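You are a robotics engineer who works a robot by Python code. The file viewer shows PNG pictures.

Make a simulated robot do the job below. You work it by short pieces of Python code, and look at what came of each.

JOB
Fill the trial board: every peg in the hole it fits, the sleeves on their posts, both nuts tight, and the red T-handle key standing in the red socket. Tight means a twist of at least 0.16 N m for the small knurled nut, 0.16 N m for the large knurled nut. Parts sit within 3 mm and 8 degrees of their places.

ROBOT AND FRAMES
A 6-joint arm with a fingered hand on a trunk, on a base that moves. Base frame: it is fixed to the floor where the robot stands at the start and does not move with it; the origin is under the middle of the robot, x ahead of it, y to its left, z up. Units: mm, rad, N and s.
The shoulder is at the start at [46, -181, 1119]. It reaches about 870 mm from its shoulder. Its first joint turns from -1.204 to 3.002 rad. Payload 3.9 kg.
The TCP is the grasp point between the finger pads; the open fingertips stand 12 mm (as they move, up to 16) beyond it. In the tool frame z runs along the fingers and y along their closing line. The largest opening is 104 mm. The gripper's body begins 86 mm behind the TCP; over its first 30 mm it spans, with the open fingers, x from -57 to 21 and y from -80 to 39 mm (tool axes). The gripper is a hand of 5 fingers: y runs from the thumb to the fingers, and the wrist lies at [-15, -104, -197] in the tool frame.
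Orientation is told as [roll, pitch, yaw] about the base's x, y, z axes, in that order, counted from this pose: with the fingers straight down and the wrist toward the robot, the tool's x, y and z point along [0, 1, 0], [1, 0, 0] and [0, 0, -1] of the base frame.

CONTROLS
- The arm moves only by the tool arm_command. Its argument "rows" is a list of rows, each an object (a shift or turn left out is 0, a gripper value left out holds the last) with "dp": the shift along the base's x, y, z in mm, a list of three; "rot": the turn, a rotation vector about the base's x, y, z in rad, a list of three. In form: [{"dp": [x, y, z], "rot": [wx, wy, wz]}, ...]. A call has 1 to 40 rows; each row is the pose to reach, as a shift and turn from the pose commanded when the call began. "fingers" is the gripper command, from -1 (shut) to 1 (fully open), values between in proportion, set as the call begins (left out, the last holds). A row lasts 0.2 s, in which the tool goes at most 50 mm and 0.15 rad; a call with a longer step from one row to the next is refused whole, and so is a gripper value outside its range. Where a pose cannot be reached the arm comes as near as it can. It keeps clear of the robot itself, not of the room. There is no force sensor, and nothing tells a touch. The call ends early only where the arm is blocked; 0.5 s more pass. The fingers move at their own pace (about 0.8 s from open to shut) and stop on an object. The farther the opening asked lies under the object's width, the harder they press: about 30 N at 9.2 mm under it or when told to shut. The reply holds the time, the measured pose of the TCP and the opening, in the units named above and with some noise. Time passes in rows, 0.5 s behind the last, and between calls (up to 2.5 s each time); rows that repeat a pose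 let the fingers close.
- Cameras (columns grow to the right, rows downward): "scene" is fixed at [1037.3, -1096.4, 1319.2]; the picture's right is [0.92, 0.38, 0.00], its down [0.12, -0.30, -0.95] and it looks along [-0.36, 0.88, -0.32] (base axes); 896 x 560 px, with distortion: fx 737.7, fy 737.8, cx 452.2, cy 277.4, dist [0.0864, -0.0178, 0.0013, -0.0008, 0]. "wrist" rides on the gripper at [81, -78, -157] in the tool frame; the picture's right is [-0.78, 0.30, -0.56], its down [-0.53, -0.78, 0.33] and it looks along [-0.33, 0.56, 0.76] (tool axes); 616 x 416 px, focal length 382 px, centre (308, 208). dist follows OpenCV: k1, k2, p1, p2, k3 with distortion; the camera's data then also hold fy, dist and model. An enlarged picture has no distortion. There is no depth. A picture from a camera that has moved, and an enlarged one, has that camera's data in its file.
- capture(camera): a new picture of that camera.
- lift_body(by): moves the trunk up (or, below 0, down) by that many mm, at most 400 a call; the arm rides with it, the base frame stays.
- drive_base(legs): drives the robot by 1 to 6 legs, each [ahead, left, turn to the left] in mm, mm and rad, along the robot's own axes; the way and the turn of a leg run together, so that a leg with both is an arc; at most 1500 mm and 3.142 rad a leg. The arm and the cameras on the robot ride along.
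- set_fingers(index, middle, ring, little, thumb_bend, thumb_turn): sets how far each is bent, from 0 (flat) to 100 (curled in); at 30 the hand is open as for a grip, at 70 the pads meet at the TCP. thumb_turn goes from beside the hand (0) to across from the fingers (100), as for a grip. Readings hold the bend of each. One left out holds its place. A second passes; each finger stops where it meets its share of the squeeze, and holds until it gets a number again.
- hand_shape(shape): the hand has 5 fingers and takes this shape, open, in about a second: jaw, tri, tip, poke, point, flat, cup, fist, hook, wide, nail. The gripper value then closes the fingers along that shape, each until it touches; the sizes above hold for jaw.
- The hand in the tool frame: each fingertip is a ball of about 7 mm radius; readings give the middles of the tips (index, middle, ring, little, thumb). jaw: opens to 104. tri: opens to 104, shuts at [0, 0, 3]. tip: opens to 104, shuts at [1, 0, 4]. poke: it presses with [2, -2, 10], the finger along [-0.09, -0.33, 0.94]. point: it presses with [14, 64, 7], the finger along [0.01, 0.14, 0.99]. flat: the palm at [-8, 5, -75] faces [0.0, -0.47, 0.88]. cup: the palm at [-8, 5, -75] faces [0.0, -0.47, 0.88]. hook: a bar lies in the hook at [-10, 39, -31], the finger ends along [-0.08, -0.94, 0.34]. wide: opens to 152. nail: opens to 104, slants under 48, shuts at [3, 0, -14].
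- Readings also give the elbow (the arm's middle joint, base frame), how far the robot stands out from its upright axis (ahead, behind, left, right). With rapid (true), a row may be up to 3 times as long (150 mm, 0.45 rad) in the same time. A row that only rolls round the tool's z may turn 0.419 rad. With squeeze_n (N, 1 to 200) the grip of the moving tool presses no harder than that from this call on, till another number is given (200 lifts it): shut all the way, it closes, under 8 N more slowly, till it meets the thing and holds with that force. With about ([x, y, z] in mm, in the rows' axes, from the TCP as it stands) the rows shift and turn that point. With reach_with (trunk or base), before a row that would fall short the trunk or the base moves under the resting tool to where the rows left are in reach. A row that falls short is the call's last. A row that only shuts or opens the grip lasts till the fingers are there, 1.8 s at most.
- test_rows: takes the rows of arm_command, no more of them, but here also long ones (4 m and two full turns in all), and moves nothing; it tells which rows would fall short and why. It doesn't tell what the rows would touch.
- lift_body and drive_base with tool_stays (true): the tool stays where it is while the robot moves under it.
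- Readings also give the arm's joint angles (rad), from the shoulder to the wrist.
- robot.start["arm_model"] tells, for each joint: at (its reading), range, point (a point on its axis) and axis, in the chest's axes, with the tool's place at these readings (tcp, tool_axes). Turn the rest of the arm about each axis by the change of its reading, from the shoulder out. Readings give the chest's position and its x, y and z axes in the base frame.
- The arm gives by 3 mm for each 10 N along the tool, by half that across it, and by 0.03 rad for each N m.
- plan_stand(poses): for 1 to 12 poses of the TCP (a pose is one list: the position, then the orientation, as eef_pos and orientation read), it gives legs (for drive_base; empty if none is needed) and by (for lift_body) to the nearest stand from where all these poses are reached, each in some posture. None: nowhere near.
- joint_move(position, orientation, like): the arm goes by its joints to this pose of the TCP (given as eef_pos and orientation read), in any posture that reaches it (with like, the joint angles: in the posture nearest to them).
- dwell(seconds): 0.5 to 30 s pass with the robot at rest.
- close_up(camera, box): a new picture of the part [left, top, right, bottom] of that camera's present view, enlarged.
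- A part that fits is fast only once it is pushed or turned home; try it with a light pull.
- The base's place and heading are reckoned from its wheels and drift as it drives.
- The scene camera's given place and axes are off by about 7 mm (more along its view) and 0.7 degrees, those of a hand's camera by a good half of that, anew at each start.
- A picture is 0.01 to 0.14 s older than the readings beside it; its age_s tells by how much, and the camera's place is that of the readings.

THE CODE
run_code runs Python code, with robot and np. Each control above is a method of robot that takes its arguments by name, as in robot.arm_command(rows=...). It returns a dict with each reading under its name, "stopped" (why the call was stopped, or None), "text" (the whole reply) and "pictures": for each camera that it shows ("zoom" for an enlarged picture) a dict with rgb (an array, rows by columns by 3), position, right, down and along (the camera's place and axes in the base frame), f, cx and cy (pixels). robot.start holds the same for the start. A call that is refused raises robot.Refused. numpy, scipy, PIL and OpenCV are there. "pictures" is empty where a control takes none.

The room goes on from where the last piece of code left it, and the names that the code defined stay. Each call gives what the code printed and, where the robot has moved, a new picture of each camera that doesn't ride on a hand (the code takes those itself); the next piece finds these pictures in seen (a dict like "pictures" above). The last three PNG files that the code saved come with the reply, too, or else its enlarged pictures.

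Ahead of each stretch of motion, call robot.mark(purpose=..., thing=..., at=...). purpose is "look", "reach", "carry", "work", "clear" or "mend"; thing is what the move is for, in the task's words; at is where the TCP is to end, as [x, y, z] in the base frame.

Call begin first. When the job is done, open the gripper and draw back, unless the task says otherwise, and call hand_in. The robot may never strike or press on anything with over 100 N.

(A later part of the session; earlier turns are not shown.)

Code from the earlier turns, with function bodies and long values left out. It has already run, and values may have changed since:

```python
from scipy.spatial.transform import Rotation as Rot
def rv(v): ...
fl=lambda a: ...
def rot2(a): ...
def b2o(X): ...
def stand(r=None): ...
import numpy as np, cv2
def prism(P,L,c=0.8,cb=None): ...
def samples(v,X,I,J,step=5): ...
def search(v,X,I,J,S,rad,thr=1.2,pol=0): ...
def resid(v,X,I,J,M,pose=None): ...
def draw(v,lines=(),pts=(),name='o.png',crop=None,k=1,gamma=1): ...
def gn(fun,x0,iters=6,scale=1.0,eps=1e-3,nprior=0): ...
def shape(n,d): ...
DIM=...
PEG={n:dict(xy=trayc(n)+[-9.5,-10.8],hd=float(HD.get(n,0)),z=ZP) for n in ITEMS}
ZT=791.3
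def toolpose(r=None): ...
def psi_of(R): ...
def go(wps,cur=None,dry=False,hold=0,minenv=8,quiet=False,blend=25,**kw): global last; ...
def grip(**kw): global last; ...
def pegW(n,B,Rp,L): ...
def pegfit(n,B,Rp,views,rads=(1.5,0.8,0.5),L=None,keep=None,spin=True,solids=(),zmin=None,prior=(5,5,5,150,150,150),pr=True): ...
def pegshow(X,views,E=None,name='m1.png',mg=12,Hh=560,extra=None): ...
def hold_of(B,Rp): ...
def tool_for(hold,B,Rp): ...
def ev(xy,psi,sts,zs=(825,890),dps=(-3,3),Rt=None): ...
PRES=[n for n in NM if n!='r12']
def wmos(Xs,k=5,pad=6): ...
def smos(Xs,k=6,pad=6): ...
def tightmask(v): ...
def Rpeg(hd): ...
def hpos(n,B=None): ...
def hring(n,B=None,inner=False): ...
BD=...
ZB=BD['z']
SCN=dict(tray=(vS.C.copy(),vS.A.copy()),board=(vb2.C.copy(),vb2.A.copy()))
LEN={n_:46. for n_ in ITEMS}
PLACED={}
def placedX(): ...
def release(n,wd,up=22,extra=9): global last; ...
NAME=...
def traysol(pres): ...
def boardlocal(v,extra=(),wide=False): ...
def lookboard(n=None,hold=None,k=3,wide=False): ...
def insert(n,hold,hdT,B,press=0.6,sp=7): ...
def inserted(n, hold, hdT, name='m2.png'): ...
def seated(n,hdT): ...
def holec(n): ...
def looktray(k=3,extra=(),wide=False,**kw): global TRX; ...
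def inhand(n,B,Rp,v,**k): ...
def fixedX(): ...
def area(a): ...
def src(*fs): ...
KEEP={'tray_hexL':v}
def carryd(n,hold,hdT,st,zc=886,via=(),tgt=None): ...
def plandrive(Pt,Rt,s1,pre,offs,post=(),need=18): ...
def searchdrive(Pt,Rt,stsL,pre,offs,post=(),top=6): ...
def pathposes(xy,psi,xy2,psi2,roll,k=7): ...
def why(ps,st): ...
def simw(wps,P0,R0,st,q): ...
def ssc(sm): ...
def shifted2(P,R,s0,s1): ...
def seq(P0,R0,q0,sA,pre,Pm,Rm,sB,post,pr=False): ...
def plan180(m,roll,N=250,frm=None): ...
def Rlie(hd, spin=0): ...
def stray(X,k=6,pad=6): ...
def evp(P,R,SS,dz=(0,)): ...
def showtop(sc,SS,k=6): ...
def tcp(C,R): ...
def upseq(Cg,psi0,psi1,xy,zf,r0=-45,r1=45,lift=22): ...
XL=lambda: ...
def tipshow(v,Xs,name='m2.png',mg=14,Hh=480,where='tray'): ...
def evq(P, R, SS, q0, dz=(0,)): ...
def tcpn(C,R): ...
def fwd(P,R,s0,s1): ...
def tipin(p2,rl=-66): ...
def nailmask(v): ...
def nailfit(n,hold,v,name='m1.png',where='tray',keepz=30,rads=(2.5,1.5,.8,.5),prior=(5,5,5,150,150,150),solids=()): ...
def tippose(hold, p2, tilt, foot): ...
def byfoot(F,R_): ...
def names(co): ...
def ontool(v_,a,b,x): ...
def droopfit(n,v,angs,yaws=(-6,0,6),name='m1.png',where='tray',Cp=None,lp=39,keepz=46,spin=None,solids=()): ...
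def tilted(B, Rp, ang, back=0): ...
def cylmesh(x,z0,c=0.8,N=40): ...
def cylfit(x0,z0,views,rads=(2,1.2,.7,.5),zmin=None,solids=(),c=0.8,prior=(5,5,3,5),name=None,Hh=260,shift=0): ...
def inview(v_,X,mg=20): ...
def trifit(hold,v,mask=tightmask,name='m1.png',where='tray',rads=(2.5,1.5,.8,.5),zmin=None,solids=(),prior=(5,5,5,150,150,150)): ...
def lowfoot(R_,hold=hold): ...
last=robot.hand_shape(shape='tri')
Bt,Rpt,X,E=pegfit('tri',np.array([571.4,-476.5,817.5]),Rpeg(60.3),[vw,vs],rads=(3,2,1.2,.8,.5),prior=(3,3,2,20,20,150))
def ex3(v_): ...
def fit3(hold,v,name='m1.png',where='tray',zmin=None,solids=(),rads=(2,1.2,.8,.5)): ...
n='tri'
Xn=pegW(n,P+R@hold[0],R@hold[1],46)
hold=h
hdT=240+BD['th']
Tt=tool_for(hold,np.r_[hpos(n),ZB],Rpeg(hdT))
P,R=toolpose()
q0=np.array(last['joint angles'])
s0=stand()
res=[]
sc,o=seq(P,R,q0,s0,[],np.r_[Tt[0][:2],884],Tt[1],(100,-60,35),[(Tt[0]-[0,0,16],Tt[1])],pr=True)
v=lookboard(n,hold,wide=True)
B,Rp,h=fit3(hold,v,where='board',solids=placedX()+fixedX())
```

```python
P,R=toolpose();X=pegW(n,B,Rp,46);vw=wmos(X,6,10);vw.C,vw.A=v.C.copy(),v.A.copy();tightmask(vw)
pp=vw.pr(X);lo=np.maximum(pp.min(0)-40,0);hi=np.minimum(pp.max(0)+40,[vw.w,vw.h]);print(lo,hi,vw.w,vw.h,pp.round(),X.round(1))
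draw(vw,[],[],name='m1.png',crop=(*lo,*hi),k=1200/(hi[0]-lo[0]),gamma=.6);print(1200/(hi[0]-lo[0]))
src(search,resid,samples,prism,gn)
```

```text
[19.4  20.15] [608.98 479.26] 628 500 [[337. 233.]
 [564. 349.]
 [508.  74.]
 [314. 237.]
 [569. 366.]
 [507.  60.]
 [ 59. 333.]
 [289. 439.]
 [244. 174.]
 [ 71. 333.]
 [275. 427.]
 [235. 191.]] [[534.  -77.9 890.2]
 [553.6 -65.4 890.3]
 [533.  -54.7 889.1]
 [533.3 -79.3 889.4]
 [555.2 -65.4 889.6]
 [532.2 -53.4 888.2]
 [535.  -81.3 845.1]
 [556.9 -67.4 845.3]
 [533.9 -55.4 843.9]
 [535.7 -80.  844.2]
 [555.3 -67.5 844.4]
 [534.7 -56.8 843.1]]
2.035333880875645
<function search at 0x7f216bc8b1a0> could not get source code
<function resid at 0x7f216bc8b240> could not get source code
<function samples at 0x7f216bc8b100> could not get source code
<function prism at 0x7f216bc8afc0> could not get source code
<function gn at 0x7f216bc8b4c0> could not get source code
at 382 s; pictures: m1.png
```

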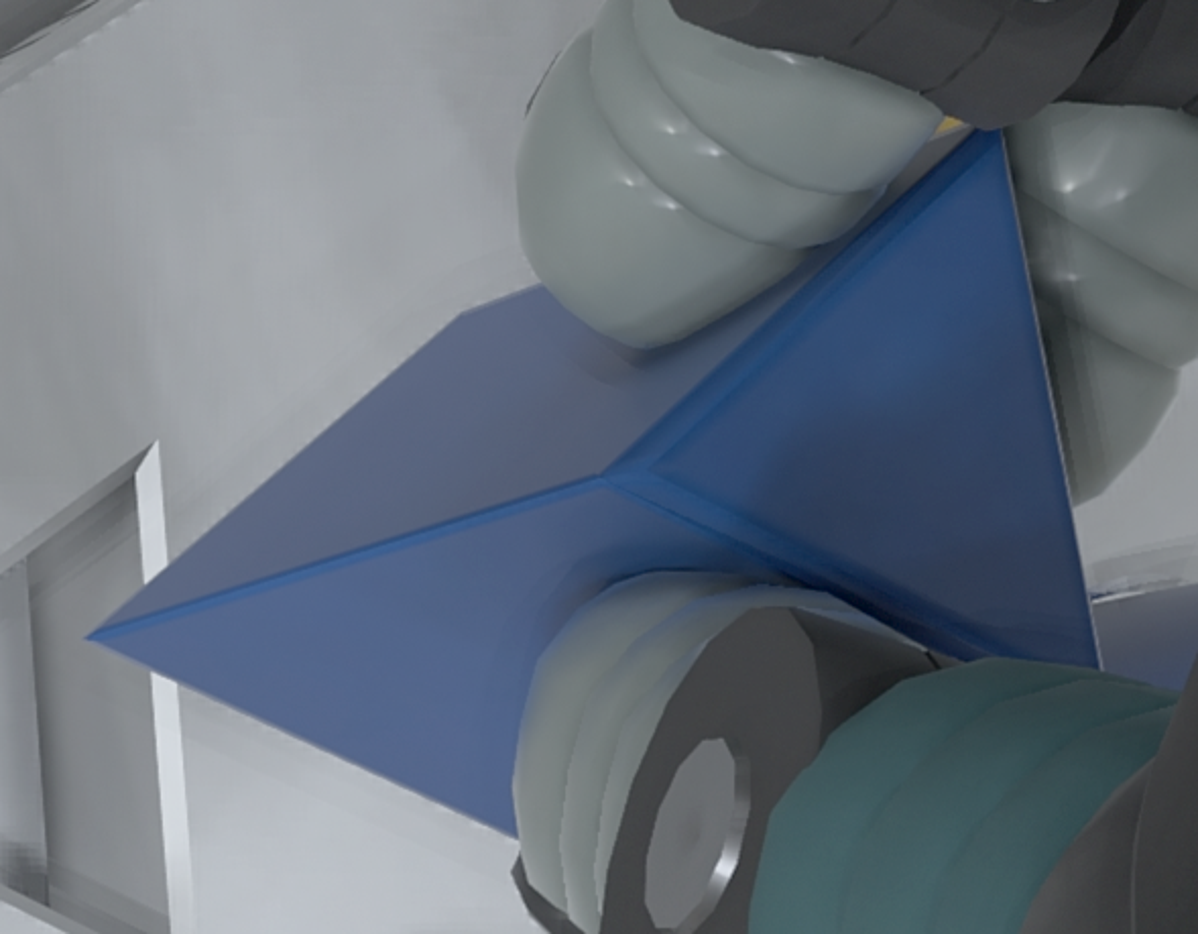

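```python
kk=1200/(hi[0]-lo[0]);px=lambda p:np.array(p,float)/kk+np.floor(lo)
X0=prism(shape(n,DIM[n]),46,0.8)+[0,0,46]
def manfit(B,Rp,views,E,pts,lns,vw,wt=3):
    def fun(x):
        X=X0@(rv(x[3:]/1000)@Rp).T+B+x[:3];pp=vw.pr(X);o=[resid(v_,X,I,J,M)*w_/.6 for v_,(I,J,M,w_) in zip(views,E)]
        o+=[(pp[i]-p)*wt for i,p in pts]
        for i,j,p in lns:
            d=pp[j]-pp[i];d/=np.linalg.norm(d);o.append([((p-pp[i])@[-d[1],d[0]])*wt])
        return np.concatenate(o)
    from scipy.optimize import least_squares
    r_=least_squares(fun,np.zeros(6),loss='soft_l1',f_scale=3,diff_step=None,x_scale=[1,1,1,30,30,30]);x=r_.x;print('res',(r_.fun[-2*len(pts)-len(lns):]/wt).round(1))
    return B+x[:3],rv(x[3:]/1000)@Rp
vs=smos(X,6,20);vs.C,vs.A=[a.copy() for a in SCN['board']];ft=np.array(last['fingertips'],float)
def ks(Y0,m): return Y0[:,2]<24
def kw_(Y0,m): return Y0[:,2]<8
B1,Rp1,X,E=pegfit(n,B,Rp,[vw,vs],rads=(1,.6),keep=[kw_,ks])
pts=[(6,px((86,638))),(3,px((604,478))),(0,px((648,468))),(8,px((462,315)))];lns=[(2,1,px((1003,135))),(2,1,px((1050,390))),(2,1,px((1100,665))),(3,5,px((975,130))),(3,4,px((940,655)))]
B2,Rp2=manfit(B1,Rp1,[vw,vs],E,pts,lns,vw);X=pegW(n,B2,Rp2,46);print(B2,Rp2[:2,2]*1000,np.degrees(np.arctan2(Rp2[1,0],Rp2[0,0])))
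pegshow(X,[vw,vs],E,'m1.png',Hh=560,mg=6);h=hold_of(B2,Rp2);print(h,np.degrees(Rot.from_matrix(h[1]@hold[1].T).as_rotvec()))
```

```text
peg [541.94 -68.12 843.88] axis [-39.87  58.93] hd -117.66 n [120, 55] med [0.13, 0.27] sd [0.02 0.03 0.07 5.75 3.6  0.96]
res [-2.  -0.2 -1.1 -0.5 -0.1  0.5  0.3 -2.1 -0.2  0.1  0.6 -1.   2.9]
[541.84 -68.11 844.14] [-13.32  26.45] -117.38742730198308
(array([ 1.6 , -1.23, 39.81]), array([[ 0.83, -0.56, -0.04],
       [-0.56, -0.83,  0.  ],
       [-0.04,  0.02, -1.  ]])) [ 1.79  0.04 -2.69]
at 382 s; pictures: m1.png
```

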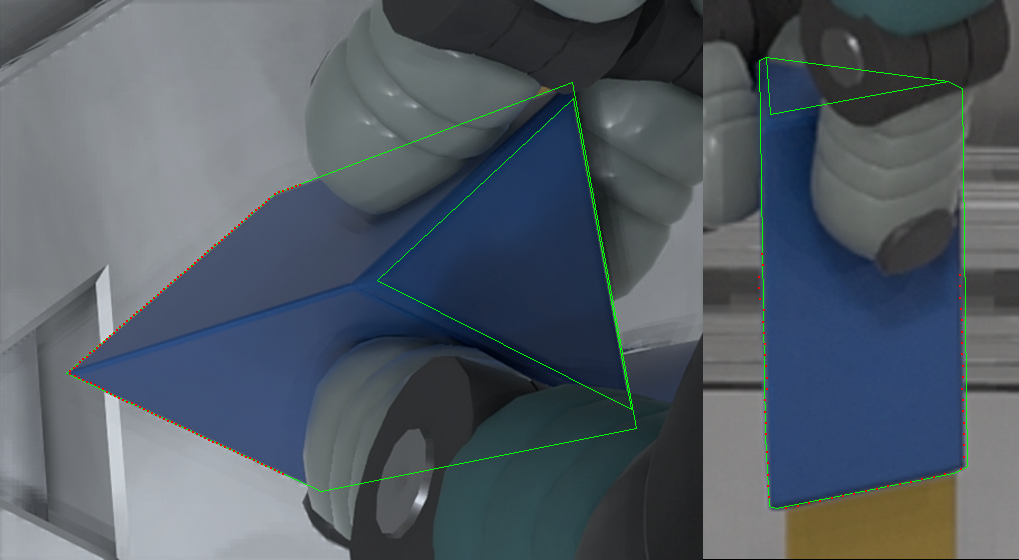

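```python
hold=h;T=tool_for(hold,np.r_[hpos(n),ZB+6],Rpeg(hdT));P,R=toolpose()
go([(T[0]+[0,0,22],T[1],14),T+(10,)],blend=5,quiet=True);print([last['fingertips'][i] for i in (0,1,4)])
v=lookboard(n,hold);P,R=toolpose();B=P+R@hold[0];Rp=R@hold[1];X=pegW(n,B,Rp,46)
vw=wmos(X,6,14);vw.C,vw.A=v.C.copy(),v.A.copy();tightmask(vw);vs=smos(X,6,20);vs.C,vs.A=[a.copy() for a in SCN['board']]
print(B[:2]-hpos(n),B[2]-ZB,Rp[:2,2]*1000,np.degrees(np.arctan2(Rp[1,0],Rp[0,0])))
hx=lambda v_:[(v_.pr(np.r_[hring(n),hring(n)[:1]]),'cyan')]
pegshow(X,[vw,vs],None,'m1.png',Hh=640,mg=5,extra=hx)
```

```text
t 383.6 tool [546.44 -66.47 848.  ] psi 115.7 err [ 2.06 -0.09 -0.25] open 6.0
[[8.8, 7.0, 3.9], [-8.3, 8.4, 3.9], [-0.3, -15.2, 2.6]]
board fit n 251 med 0.3 in 0.71 score 114
scores [115, 114, 114, 114, 114, 114, 113, 113, 113, 46]
tool [544.88 -66.97 847.55] shift [ 0.03  0.35 -1.11] dyaw(mrad) -0.5 tilt vs reading [-2.4 -1.8] tilt [41.02 14.65]
[ 0.58 -0.74] 5.311726398522978 [-2.02  3.76] -120.243910505301
at 384 s; pictures: scene, m1.png
```

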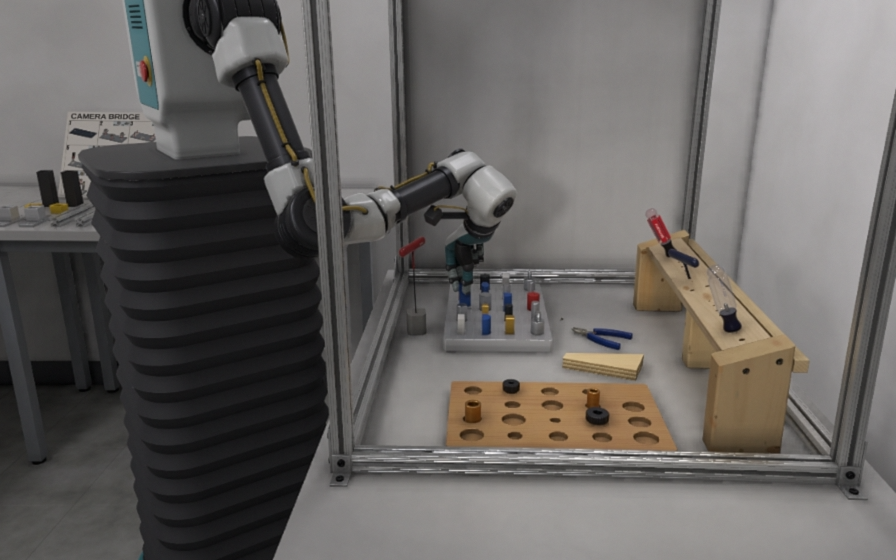

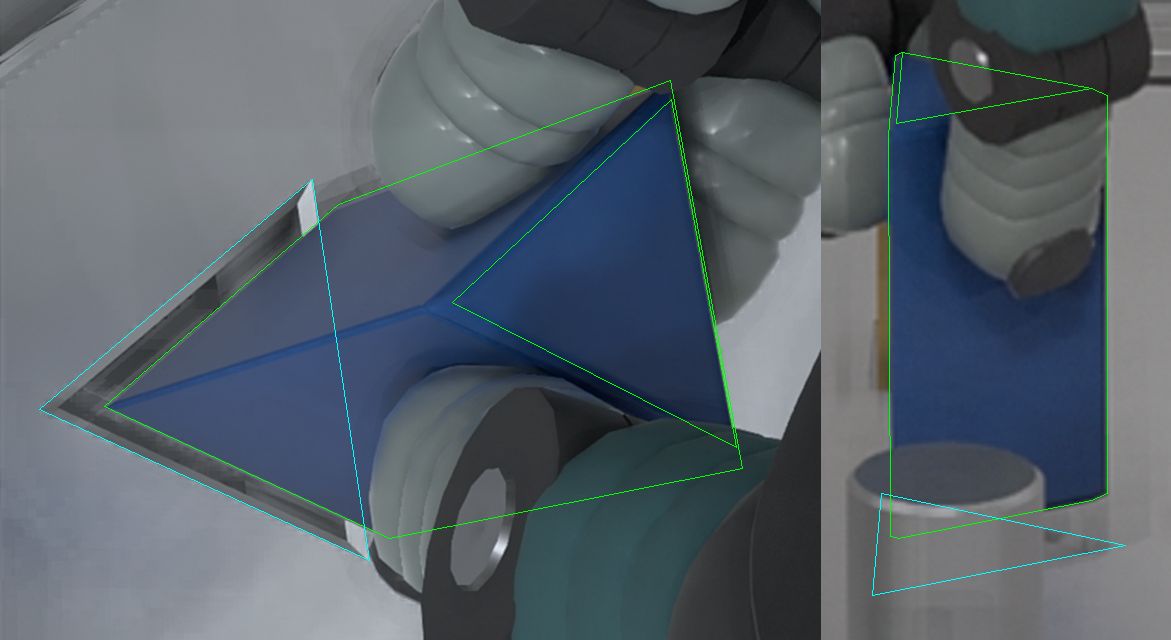

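```python
insert(n,hold,hdT,B);print([last['fingertips'][i] for i in (0,1,4)])
a,b=inserted(n,hold,hdT);seated(n,hdT)
```

```text
t 385.1 tool [546.25 -65.6  825.79] psi 115.67 err [1.87 0.78 0.14] open 6.0
[[8.8, 7.0, 3.9], [-8.3, 8.4, 3.9], [-0.3, -15.2, 2.6]]
board fit n 246 med 0.29 in 0.72 score 116
scores [116, 116, 116, 116, 116, 116, 116, 115, 115, 65]
tool [544.23 -65.81 826.33] shift [ 0.69 -0.2   0.46] dyaw(mrad) -0.3 tilt vs reading [-1.73 -2.32] tilt [40.23 23.37]
tool says foot at [-0.12  0.74] -15.92 ; picture says foot depth -15.8 n 43
tri top above board 29.98
at 385 s; pictures: scene, m2.png, m3.png
```

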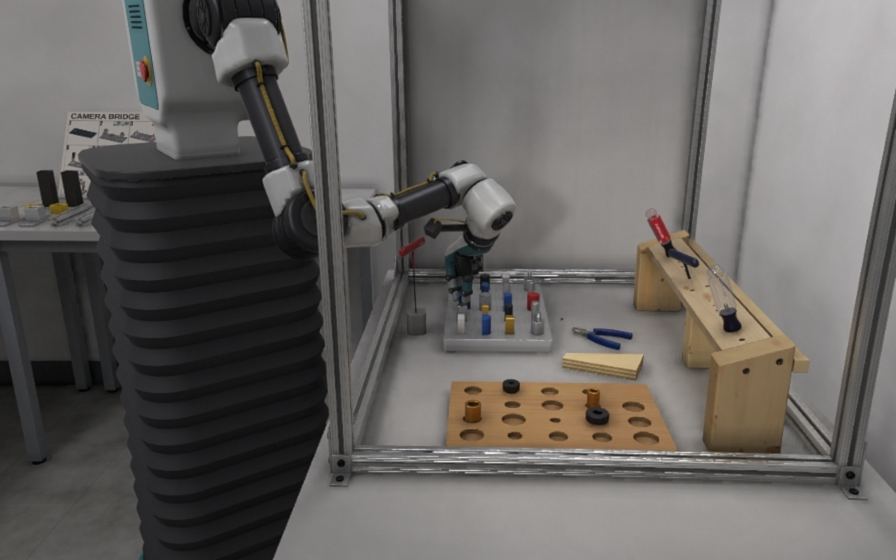

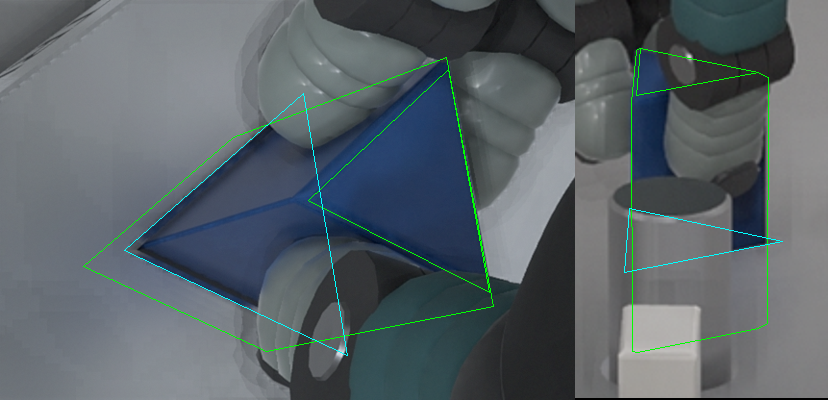

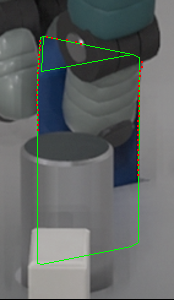

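```python
KEEP['board_tri']=v;release(n,12,extra=10);PLACED[n]=hdT
print(list(KEEP.keys()));print({m:holec(m) for m in ('nutS','slS','slL','nutL')},PEG.keys(),{m:PEG[m] for m in PRES},{m:(DIM[m],LEN[m]) for m in PRES},NAME)
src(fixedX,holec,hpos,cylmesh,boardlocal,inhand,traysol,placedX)
```

```text
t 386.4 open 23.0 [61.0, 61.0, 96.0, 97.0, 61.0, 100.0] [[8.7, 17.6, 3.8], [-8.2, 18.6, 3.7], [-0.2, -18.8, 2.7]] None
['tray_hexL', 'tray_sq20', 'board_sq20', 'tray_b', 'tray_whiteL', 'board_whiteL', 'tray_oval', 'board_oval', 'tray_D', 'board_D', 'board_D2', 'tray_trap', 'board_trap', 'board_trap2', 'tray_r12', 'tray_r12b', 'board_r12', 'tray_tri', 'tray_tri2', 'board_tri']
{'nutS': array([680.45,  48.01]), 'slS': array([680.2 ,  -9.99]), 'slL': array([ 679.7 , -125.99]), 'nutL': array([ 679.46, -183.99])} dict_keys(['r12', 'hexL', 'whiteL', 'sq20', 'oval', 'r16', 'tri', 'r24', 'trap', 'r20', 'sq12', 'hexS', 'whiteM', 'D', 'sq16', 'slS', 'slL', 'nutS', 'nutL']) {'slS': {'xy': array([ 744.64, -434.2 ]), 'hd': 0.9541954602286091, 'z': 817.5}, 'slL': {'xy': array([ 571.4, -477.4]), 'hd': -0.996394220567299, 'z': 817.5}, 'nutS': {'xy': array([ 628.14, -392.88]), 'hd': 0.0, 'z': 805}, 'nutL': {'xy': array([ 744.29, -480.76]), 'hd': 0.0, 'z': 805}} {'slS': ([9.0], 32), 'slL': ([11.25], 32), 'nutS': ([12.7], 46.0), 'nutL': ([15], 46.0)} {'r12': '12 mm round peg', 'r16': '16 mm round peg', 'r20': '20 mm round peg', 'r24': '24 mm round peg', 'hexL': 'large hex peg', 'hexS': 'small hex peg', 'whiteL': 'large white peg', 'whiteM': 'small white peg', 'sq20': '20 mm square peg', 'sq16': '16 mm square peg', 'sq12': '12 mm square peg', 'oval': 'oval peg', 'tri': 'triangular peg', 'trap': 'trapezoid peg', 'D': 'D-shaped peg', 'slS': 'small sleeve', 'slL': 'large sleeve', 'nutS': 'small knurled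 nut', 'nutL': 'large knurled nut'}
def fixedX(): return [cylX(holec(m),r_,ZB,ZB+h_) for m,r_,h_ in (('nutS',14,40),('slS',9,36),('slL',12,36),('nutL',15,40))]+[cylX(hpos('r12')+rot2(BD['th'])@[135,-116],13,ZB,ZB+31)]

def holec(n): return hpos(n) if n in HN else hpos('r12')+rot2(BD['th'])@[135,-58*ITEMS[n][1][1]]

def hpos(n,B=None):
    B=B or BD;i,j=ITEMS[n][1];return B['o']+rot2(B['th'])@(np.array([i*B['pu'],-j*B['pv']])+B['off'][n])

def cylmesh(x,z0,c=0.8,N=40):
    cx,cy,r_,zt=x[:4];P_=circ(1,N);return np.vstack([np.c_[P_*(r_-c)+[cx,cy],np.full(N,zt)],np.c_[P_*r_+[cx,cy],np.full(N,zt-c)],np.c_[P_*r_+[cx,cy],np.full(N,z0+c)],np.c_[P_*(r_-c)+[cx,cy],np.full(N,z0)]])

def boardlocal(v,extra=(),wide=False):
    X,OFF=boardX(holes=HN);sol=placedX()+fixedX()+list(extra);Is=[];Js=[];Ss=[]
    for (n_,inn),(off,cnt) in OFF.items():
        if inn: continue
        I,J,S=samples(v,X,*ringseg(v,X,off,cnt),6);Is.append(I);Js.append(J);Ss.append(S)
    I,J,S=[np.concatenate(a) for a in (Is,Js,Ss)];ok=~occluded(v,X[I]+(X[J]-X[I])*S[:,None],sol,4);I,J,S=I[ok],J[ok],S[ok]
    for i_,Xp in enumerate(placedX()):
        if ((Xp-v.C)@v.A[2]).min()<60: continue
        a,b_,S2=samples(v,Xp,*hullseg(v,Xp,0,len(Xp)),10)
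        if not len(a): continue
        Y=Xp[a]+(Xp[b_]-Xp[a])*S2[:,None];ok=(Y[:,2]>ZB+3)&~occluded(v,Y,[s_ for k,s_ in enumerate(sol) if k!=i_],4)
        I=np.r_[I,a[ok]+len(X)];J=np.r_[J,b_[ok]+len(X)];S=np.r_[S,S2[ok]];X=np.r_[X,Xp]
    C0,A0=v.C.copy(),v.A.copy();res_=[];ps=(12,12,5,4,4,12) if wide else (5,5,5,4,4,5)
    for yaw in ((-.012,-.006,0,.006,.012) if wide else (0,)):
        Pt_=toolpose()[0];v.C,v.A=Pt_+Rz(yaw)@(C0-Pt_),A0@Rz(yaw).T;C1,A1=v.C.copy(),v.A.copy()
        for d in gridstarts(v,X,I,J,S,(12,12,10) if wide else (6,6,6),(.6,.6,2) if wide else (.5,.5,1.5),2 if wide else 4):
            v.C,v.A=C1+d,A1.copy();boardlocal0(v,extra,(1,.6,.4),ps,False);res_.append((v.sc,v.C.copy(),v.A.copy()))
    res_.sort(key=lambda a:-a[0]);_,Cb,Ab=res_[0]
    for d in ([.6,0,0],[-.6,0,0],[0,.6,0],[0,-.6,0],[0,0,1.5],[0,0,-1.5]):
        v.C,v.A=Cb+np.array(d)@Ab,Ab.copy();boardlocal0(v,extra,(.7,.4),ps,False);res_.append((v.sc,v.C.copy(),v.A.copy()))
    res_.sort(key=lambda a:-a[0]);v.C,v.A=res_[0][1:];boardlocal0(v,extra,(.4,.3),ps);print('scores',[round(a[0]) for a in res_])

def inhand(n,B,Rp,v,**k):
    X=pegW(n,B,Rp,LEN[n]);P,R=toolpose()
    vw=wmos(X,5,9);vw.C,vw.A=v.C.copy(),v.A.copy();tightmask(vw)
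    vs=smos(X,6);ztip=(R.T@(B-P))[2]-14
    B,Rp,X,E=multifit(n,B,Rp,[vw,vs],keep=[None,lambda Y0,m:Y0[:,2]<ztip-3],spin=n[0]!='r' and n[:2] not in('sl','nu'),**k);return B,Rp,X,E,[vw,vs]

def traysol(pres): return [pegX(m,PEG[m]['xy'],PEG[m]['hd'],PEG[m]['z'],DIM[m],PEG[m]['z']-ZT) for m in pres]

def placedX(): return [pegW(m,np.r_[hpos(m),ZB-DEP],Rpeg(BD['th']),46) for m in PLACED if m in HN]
at 386 s; pictures: scene
```

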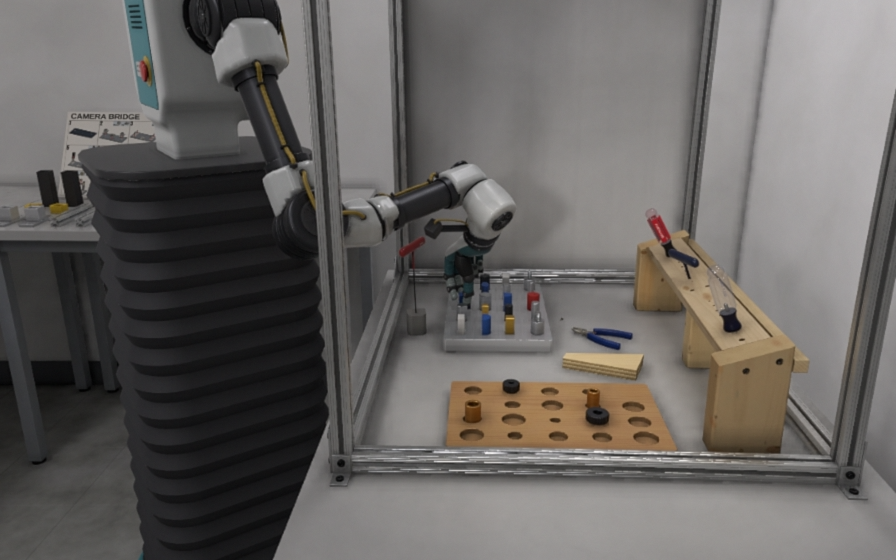

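```python
POS={m:holec(m) for m in ('nutS','slS','slL','nutL')};POS['sock']=hpos('r12')+rot2(BD['th'])@[135,-116]
BV=[k for k in KEEP if k.startswith('board')]
for m,p in POS.items():
    Xc=cylmesh(np.r_[p,12,ZB+38],ZB);print(m,p,[k for k in BV if inview(KEEP[k],Xc)])
al=np.vstack([cylmesh(np.r_[p,14,ZB+40],ZB) for p in POS.values()]);vsb=smos(al,6,5);vsb.C,vsb.A=[a.copy() for a in SCN['board']]
draw(vsb,[],[],name='m1.png',k=2)
ims=[]
for k in BV:
    v_=KEEP[k];pp=v_.pr(al);lo=np.clip(pp.min(0)-10,0,[v_.w,v_.h]);hi=np.clip(pp.max(0)+10,0,[v_.w,v_.h]);print(k,lo.round(),hi.round(),v_.C.round())
v_=KEEP['board_trap'];draw(v_,[],[],name='m2.png',k=1)
```

```text
nutS [680.45  48.01] ['board_sq20', 'board_oval']
slS [680.2   -9.99] ['board_sq20', 'board_oval']
slL [ 679.7  -125.99] ['board_trap', 'board_trap2']
nutL [ 679.46 -183.99] []
sock [679.95 -67.99] []
board_sq20 [550. 245.] [1243.  907.] [ 501.  111. 1025.]
board_whiteL [  0. 911.] [ 950. 1199.] [ 515.  -25. 1026.]
board_oval [587. 330.] [1412.  940.] [ 507.   70. 1050.]
board_D [ 341. 1199.] [1354. 1199.] [ 680. -290. 1026.]
board_D2 [ 414. 1199.] [1499. 1199.] [ 665. -294.  991.]
board_trap [  0. 636.] [1099. 1199.] [ 713. -171. 1027.]
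board_trap2 [  0. 569.] [1251. 1199.] [ 713. -175.  991.]
board_r12 [885. 625.] [1451. 1199.] [ 459.   83. 1016.]
board_tri [629. 950.] [1505. 1199.] [ 500. -173. 1006.]
at 386 s; pictures: m1.png, m2.png
```

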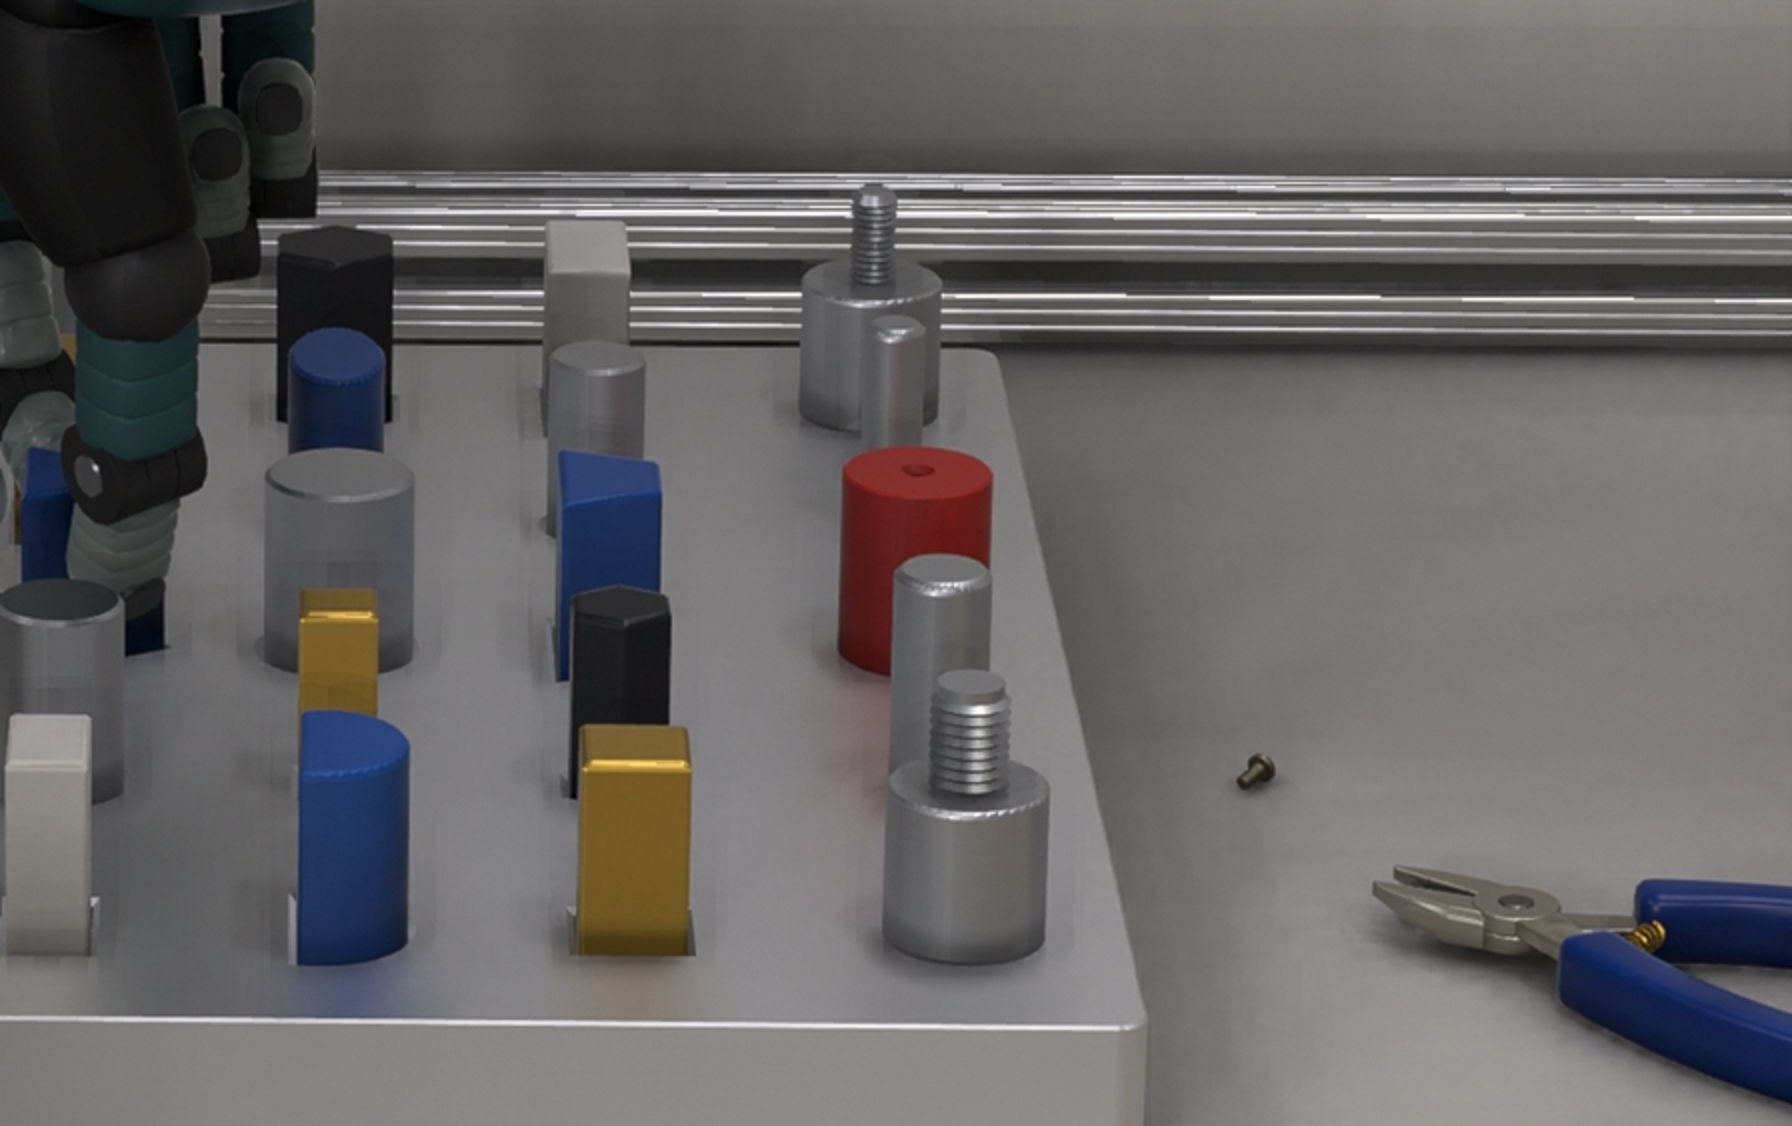

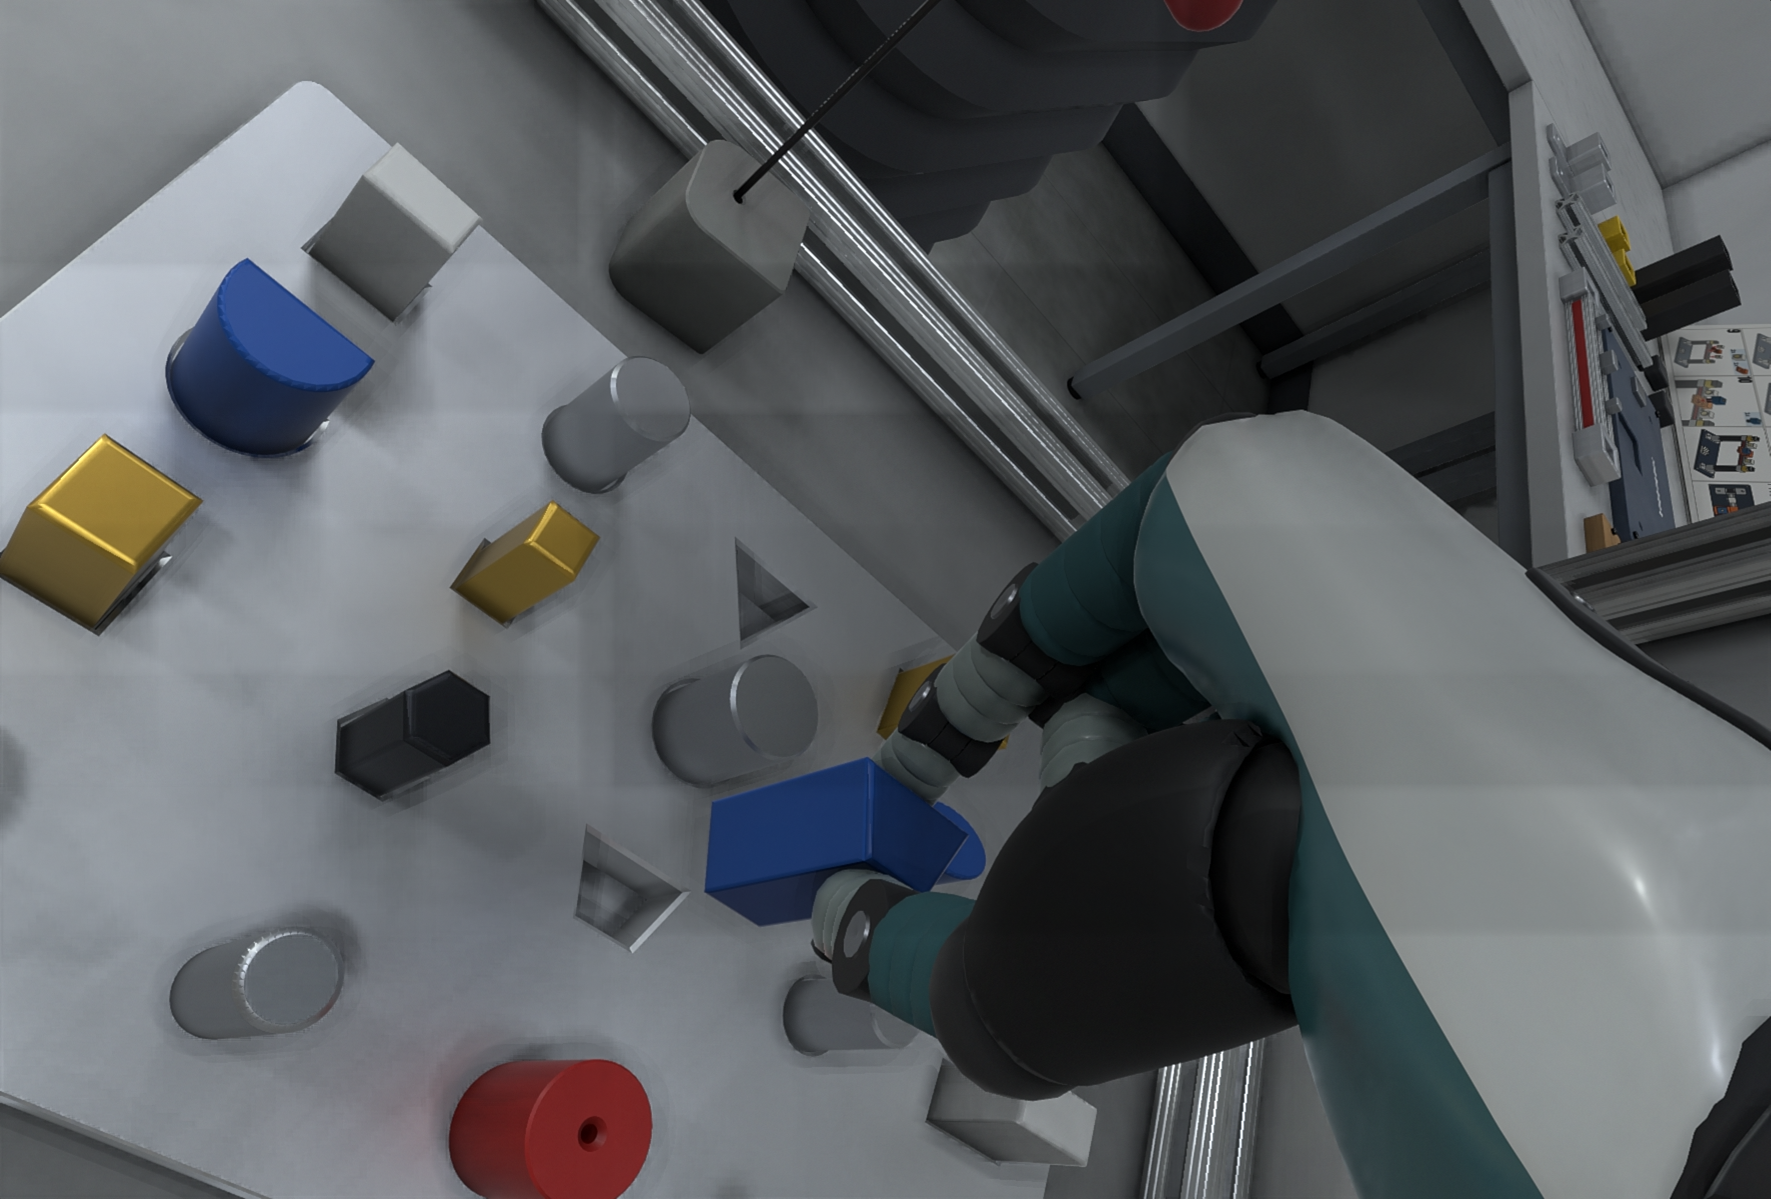

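```python
CY={}
def vsfor(Xc,where='board',k=6,mg=5):
    s_=smos(Xc,k,mg);s_.C,s_.A=[a.copy() for a in SCN[where]];return s_
def stored(Xc,pref):
    return [KEEP[k] for k in KEEP if k.startswith(pref) and inview(KEEP[k],Xc)]
CY['slS']=cylfit(np.r_[POS['slS'],5,ZB+35],ZB,[vsb]+stored(cylmesh(np.r_[POS['slS'],5,ZB+35],ZB),'board'),c=1,name='m1.png',Hh=380,prior=(5,5,3,5))
CY['slL']=cylfit(np.r_[POS['slL'],7,ZB+35],ZB,[vsb]+stored(cylmesh(np.r_[POS['slL'],7,ZB+35],ZB),'board'),c=1,name='m2.png',Hh=380)
CY['bS']=cylfit(np.r_[POS['nutS'],12,ZB+23],ZB,[vsb]+stored(cylmesh(np.r_[POS['nutS'],12,ZB+23],ZB),'board'),c=.5,name='m3.png',Hh=380)
```

```text
[680.02  -9.79   4.99 838.28] n [40, 66, 59] med [0.46, 0.36, 0.53]
[ 679.75 -126.05    7.51  838.48] n [70, 92, 123] med [0.47, 0.21, 0.27]
[680.25  48.13  12.04 826.41] n [57, 78, 65] med [0.42, 0.54, 0.67]
at 386 s; pictures: m1.png, m2.png, m3.png
```

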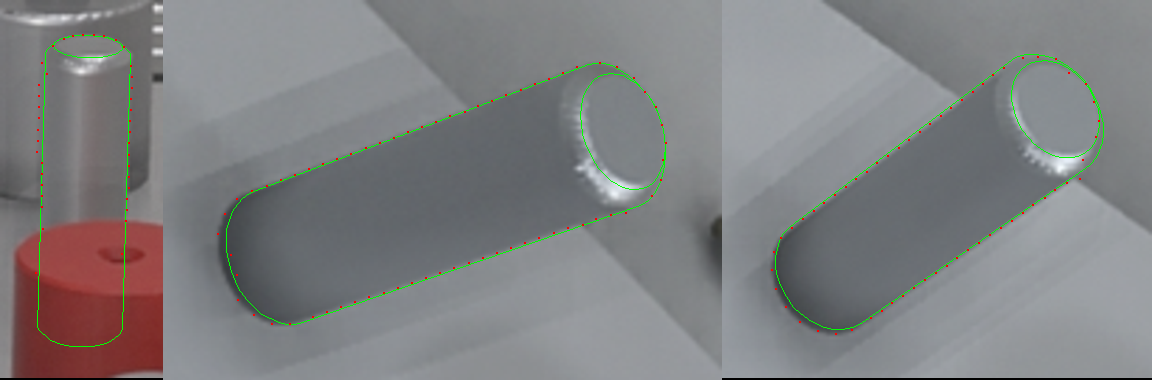

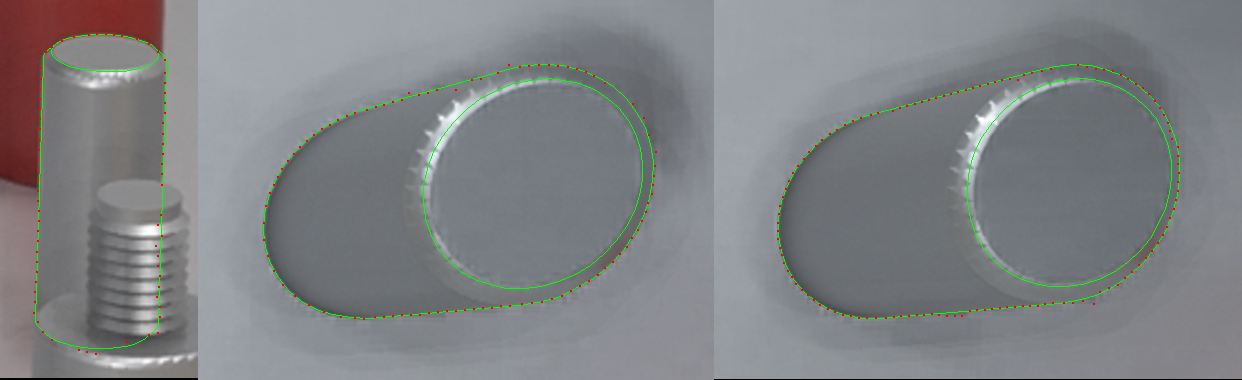

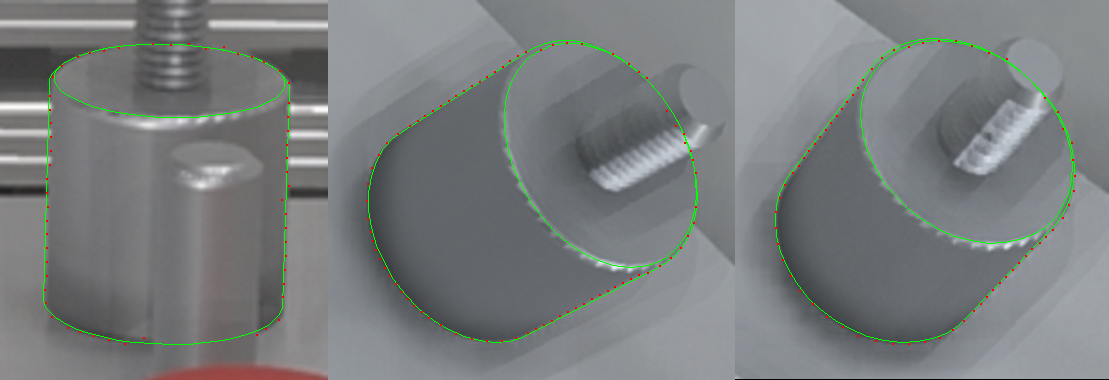

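```python
CY['bL']=cylfit(np.r_[POS['nutL'],12,ZB+24],ZB,[vsb],c=.5,prior=(5,.3,3,5))
CY['sock']=cylfit(np.r_[POS['sock'],12.3,ZB+31],ZB,[vsb,KEEP['board_trap']],c=.4,name='m1.png',Hh=380)
for m,r_,nm in (('nutS',13,'m2.png'),('nutL',15.5,'m3.png')):
    Xc=cylmesh(np.r_[PEG[m]['xy'],r_,806],ZT);VS=stored(Xc,'tray');print(len(VS),[k for k in KEEP if k.startswith('tray') and inview(KEEP[k],Xc)])
    CY[m]=cylfit(np.r_[PEG[m]['xy'],r_,806],ZT,[vsfor(Xc,'tray')]+VS[-3:],c=.5,name=nm,Hh=330,rads=(3,2,1.2,.7,.5))
```

```text
[ 679.39 -184.49   11.96  826.66] n [70] med [0.11]
[679.9  -67.95  11.91 833.34] n [72, 85] med [0.21, 0.12]
1 ['tray_r12']
[ 628.39 -392.44   12.8   806.98] n [60, 103] med [0.63, 0.85]
7 ['tray_hexL', 'tray_b', 'tray_whiteL', 'tray_D', 'tray_trap', 'tray_r12b', 'tray_tri']
[ 743.61 -479.59   15.02  807.79] n [81, 113, 143, 110] med [0.74, 1.26, 0.97, 1.03]
at 386 s; pictures: m1.png, m2.png, m3.png
```

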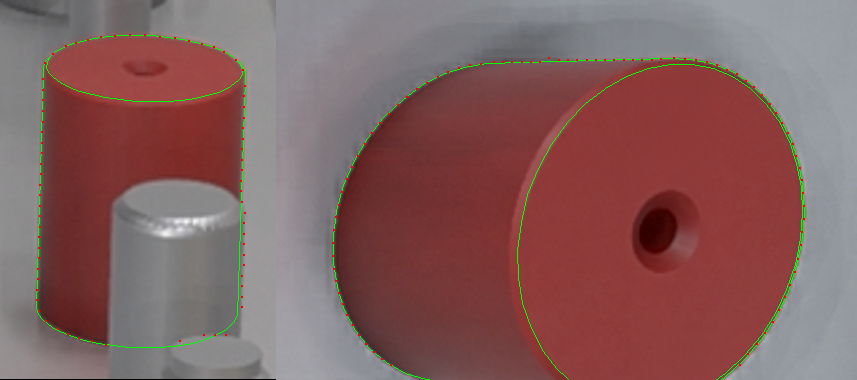

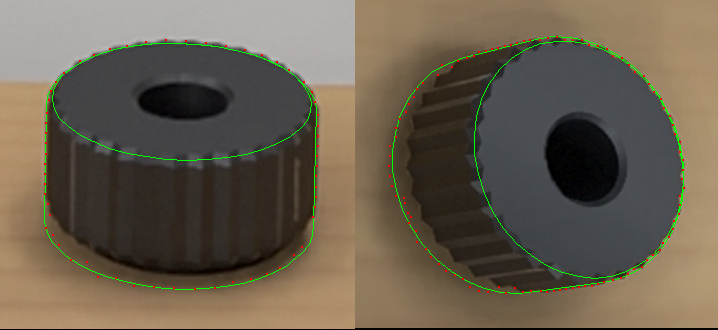

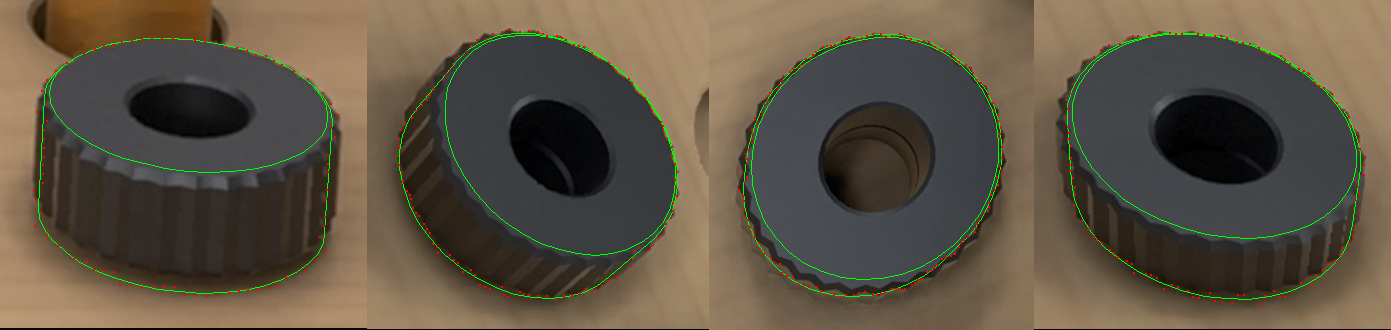

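```python
POS.update(slS=np.array([680.1,-9.9]),slL=np.array([679.75,-126.05]),nutS=np.array([680.3,48.1]),nutL=np.array([679.45,-184.2]),sock=np.array([679.92,-67.97]))
PEG['nutS'].update(xy=CY['nutS'][:2].copy(),z=807.3);PEG['nutL'].update(xy=CY['nutL'][:2].copy(),z=807.6)
SG=np.array([(ub,vb,h_) for ub in (45,75,100,120,136) for vb in range(-180,81,20) for h_ in range(-20,61,5) if not (vb>=60 and ub>105)]);print(len(SG))
PS=np.arange(-90,181,15);import time;t0=time.time()
TAB={}
for key,xy,zs in (('pS',PEG['slS']['xy'],(812,870)),('qS',POS['slS'],(828,885)),('pL',PEG['slL']['xy'],(812,870)),('qL',POS['slL'],(828,885))):
    TAB[key]=np.array([ev(xy,p_,SG,zs=zs,dps=(0,)) for p_ in PS]);print(key,[(int(p_),int((a>20).sum())) for p_,a in zip(PS,TAB[key]) if (a>20).any()],round(time.time()-t0))
for a,b in (('pS','qS'),('qS','pL'),('pL','qL')):
    sc=np.minimum(TAB[a].max(0),TAB[b].max(0));o=np.argsort(-sc)[:6];print(a,b,[(SG[i].tolist(),round(sc[i]),int(PS[TAB[a][:,i].argmax()]),int(PS[TAB[b][:,i].argmax()])) for i in o])
```

```text
1122
pS [(-90, 95), (-75, 177), (-60, 241), (-45, 255), (-30, 263), (-15, 236), (0, 182), (15, 111), (30, 47), (45, 6)] 7
qS [(-45, 9), (-30, 20), (-15, 6), (0, 1), (15, 2), (30, 36), (45, 144), (60, 219), (75, 320), (90, 419), (105, 349), (120, 244), (135, 147), (150, 72), (165, 22), (180, 6)] 14
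pL [(-90, 353), (-75, 372), (-60, 369), (-45, 371), (-30, 368), (-15, 370), (0, 351), (45, 82), (60, 18), (75, 1)] 20
qL [(-90, 38), (-75, 25), (-60, 7), (-45, 6), (-30, 1), (-15, 2), (0, 5), (15, 104), (30, 219), (45, 378), (60, 423), (75, 443), (90, 378), (105, 283), (120, 198), (135, 119), (150, 66), (165, 30), (180, 7)] 27
pS qS [([120, -120, 35], 46, -60, 105), ([120, -80, 30], 44, -60, 105), ([120, -140, 35], 43, -60, 105), ([75, -140, 40], 42, -60, 90), ([120, -160, 40], 41, -75, 105), ([120, -100, 35], 41, -75, 105)]
qS pL [([45, -20, 20], 39, 60, -75), ([45, 0, 20], 38, 60, -75), ([100, -20, 20], 37, 90, -90), ([45, 20, 20], 37, 60, -75), ([45, 60, 20], 37, 60, -75), ([45, 40, 20], 36, 60, -75)]
pL qL [([45, -120, 25], 47, -90, 60), ([45, -100, 25], 45, -90, 60), ([45, -80, 25], 44, -90, 60), ([75, -140, 25], 44, -75, 75), ([75, -80, 20], 43, -90, 75), ([75, -100, 20], 43, -75, 75)]
at 386 s; pictures: none, as the robot has not moved
```

```python
sc=np.min([TAB[k].max(0) for k in TAB],0);o=np.argsort(-sc)[:14]
for i in o: print(SG[i].tolist(),round(sc[i]),[(k,PS[TAB[k][:,i]>20].tolist()) for k in TAB])
s0=stand();print(s0)
for k,xy,zs in (('pS',PEG['slS']['xy'],(812,870)),('qS',POS['slS'],(828,885)),('pL',PEG['slL']['xy'],(812,870)),('qL',POS['slL'],(828,885))):
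    print(k,[(int(p_),round(ev(xy,p_,[s0],zs=zs,dps=(0,))[0])) for p_ in PS if ev(xy,p_,[s0],zs=zs,dps=(0,))[0]>5])
am=robot.start['arm_model'];print(am)
```

```text
[100, -20, 20] 37 [('pS', [-45, -30, -15]), ('qS', [90]), ('pL', [-90, -75, -60]), ('qL', [-90, 45, 60, 75, 90])]
[100, -40, 20] 35 [('pS', [-60, -45, -30, -15, 0]), ('qS', [75, 90]), ('pL', [-90, -75, -60]), ('qL', [-90, 60, 75, 90])]
[45, -160, 30] 35 [('pS', [-45, -30, -15, 0, 15]), ('qS', [-15, 45, 60]), ('pL', [-90, -75, -60, -45]), ('qL', [45, 60, 75])]
[45, -140, 30] 34 [('pS', [-45, -30, -15, 0]), ('qS', [60]), ('pL', [-90, -75, -60, -45]), ('qL', [45, 60, 75])]
[100, -100, 25] 34 [('pS', [-75, -60, -45, -30, -15, 0, 15]), ('qS', [90]), ('pL', [-90, -75, -60]), ('qL', [-90, 45, 60, 75, 90, 105])]
[136, 20, 15] 33 [('pS', [-60, -45, -30, -15]), ('qS', [90, 105]), ('pL', [-90, -75, -60]), ('qL', [75, 90, 105])]
[136, 40, 15] 33 [('pS', [-45, -30, -15]), ('qS', [90, 105]), ('pL', [-90, -75]), ('qL', [60, 75, 90, 105])]
[75, -160, 30] 33 [('pS', [-60, -45, -30, -15, 0]), ('qS', [75]), ('pL', [-90, -75, -60]), ('qL', [45, 60, 75, 90])]
[75, -140, 30] 32 [('pS', [-60, -45, -30, -15, 0]), ('qS', [75]), ('pL', [-90, -75, -60]), ('qL', [45, 60, 75, 90])]
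[100, -120, 25] 32 [('pS', [-75, -60, -45, -30, -15, 0, 15, 30]), ('qS', [90]), ('pL', [-90, -75, -60]), ('qL', [60, 75, 90, 105])]
[136, 0, 15] 32 [('pS', [-60, -45, -30, -15, 0]), ('qS', [105]), ('pL', [-90, -75, -60]), ('qL', [75, 90, 105])]
[75, -100, 25] 32 [('pS', [-60, -45, -30, -15, 0, 15]), ('qS', [75]), ('pL', [-90, -75, -60]), ('qL', [45, 60, 75, 90])]
[75, -120, 25] 32 [('pS', [-60, -45, -30, -15, 0, 15]), ('qS', [75]), ('pL', [-90, -75, -60, -45]), ('qL', [45, 60, 75, 90])]
[100, -60, 20] 32 [('pS', [-60, -45, -30, -15, 0]), ('qS', [90]), ('pL', [-90, -75, -60, -45]), ('qL', [-90, 60, 75, 90])]
[ 96.89 -59.57  34.81]
pS [(-90, 10), (-75, 31), (-60, 39), (-45, 37), (0, 8)]
qS [(75, 9), (90, 28), (105, 39), (120, 17)]
pL []
qL [(30, 23), (45, 48), (60, 55), (75, 54), (90, 48), (105, 38), (120, 24), (135, 5)]
{'at': [1.00775, 1.03376, 0.0, 2.06909, -1.94988, 2.02057, -2.6707], 'range': [[-1.15192, 2.96706], [-0.40143, 2.56563], [0.0, 0.0], [0.03491, 2.51327], [-2.86234, 2.86234], [-2.00713, 2.00713], [-3.00197, 3.00197]], 'point': [[38.2, -107.7, 1.3], [38.2, -177.4, 1.5], [81.1, -262.8, -25.2], [197.2, -462.0, -62.4], [241.5, -444.5, 27.2], [275.5, -304.3, 186.8], [314.4, -304.6, 147.9]], 'axis': [[-0.0005, -1.0, 0.0035], [-0.5326, -0.0027, -0.8464], [0.0, 0.0, 0.0], [-0.7275, -0.5097, 0.4594], [0.2611, 0.4136, 0.8723], [-0.3202, 0.8895, -0.3259], [0.7066, -0.0049, -0.7076]], 'slides': [False, False, False, False, False, False, False], 'tcp': [406.3, -290.5, 5.9], 'tool_axes': [[0.001, 1.0, -0.006], [0.9904, -0.0001, 0.1384], [0.1384, -0.0061, -0.9904]]}
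at 386 s; pictures: none, as the robot has not moved
```

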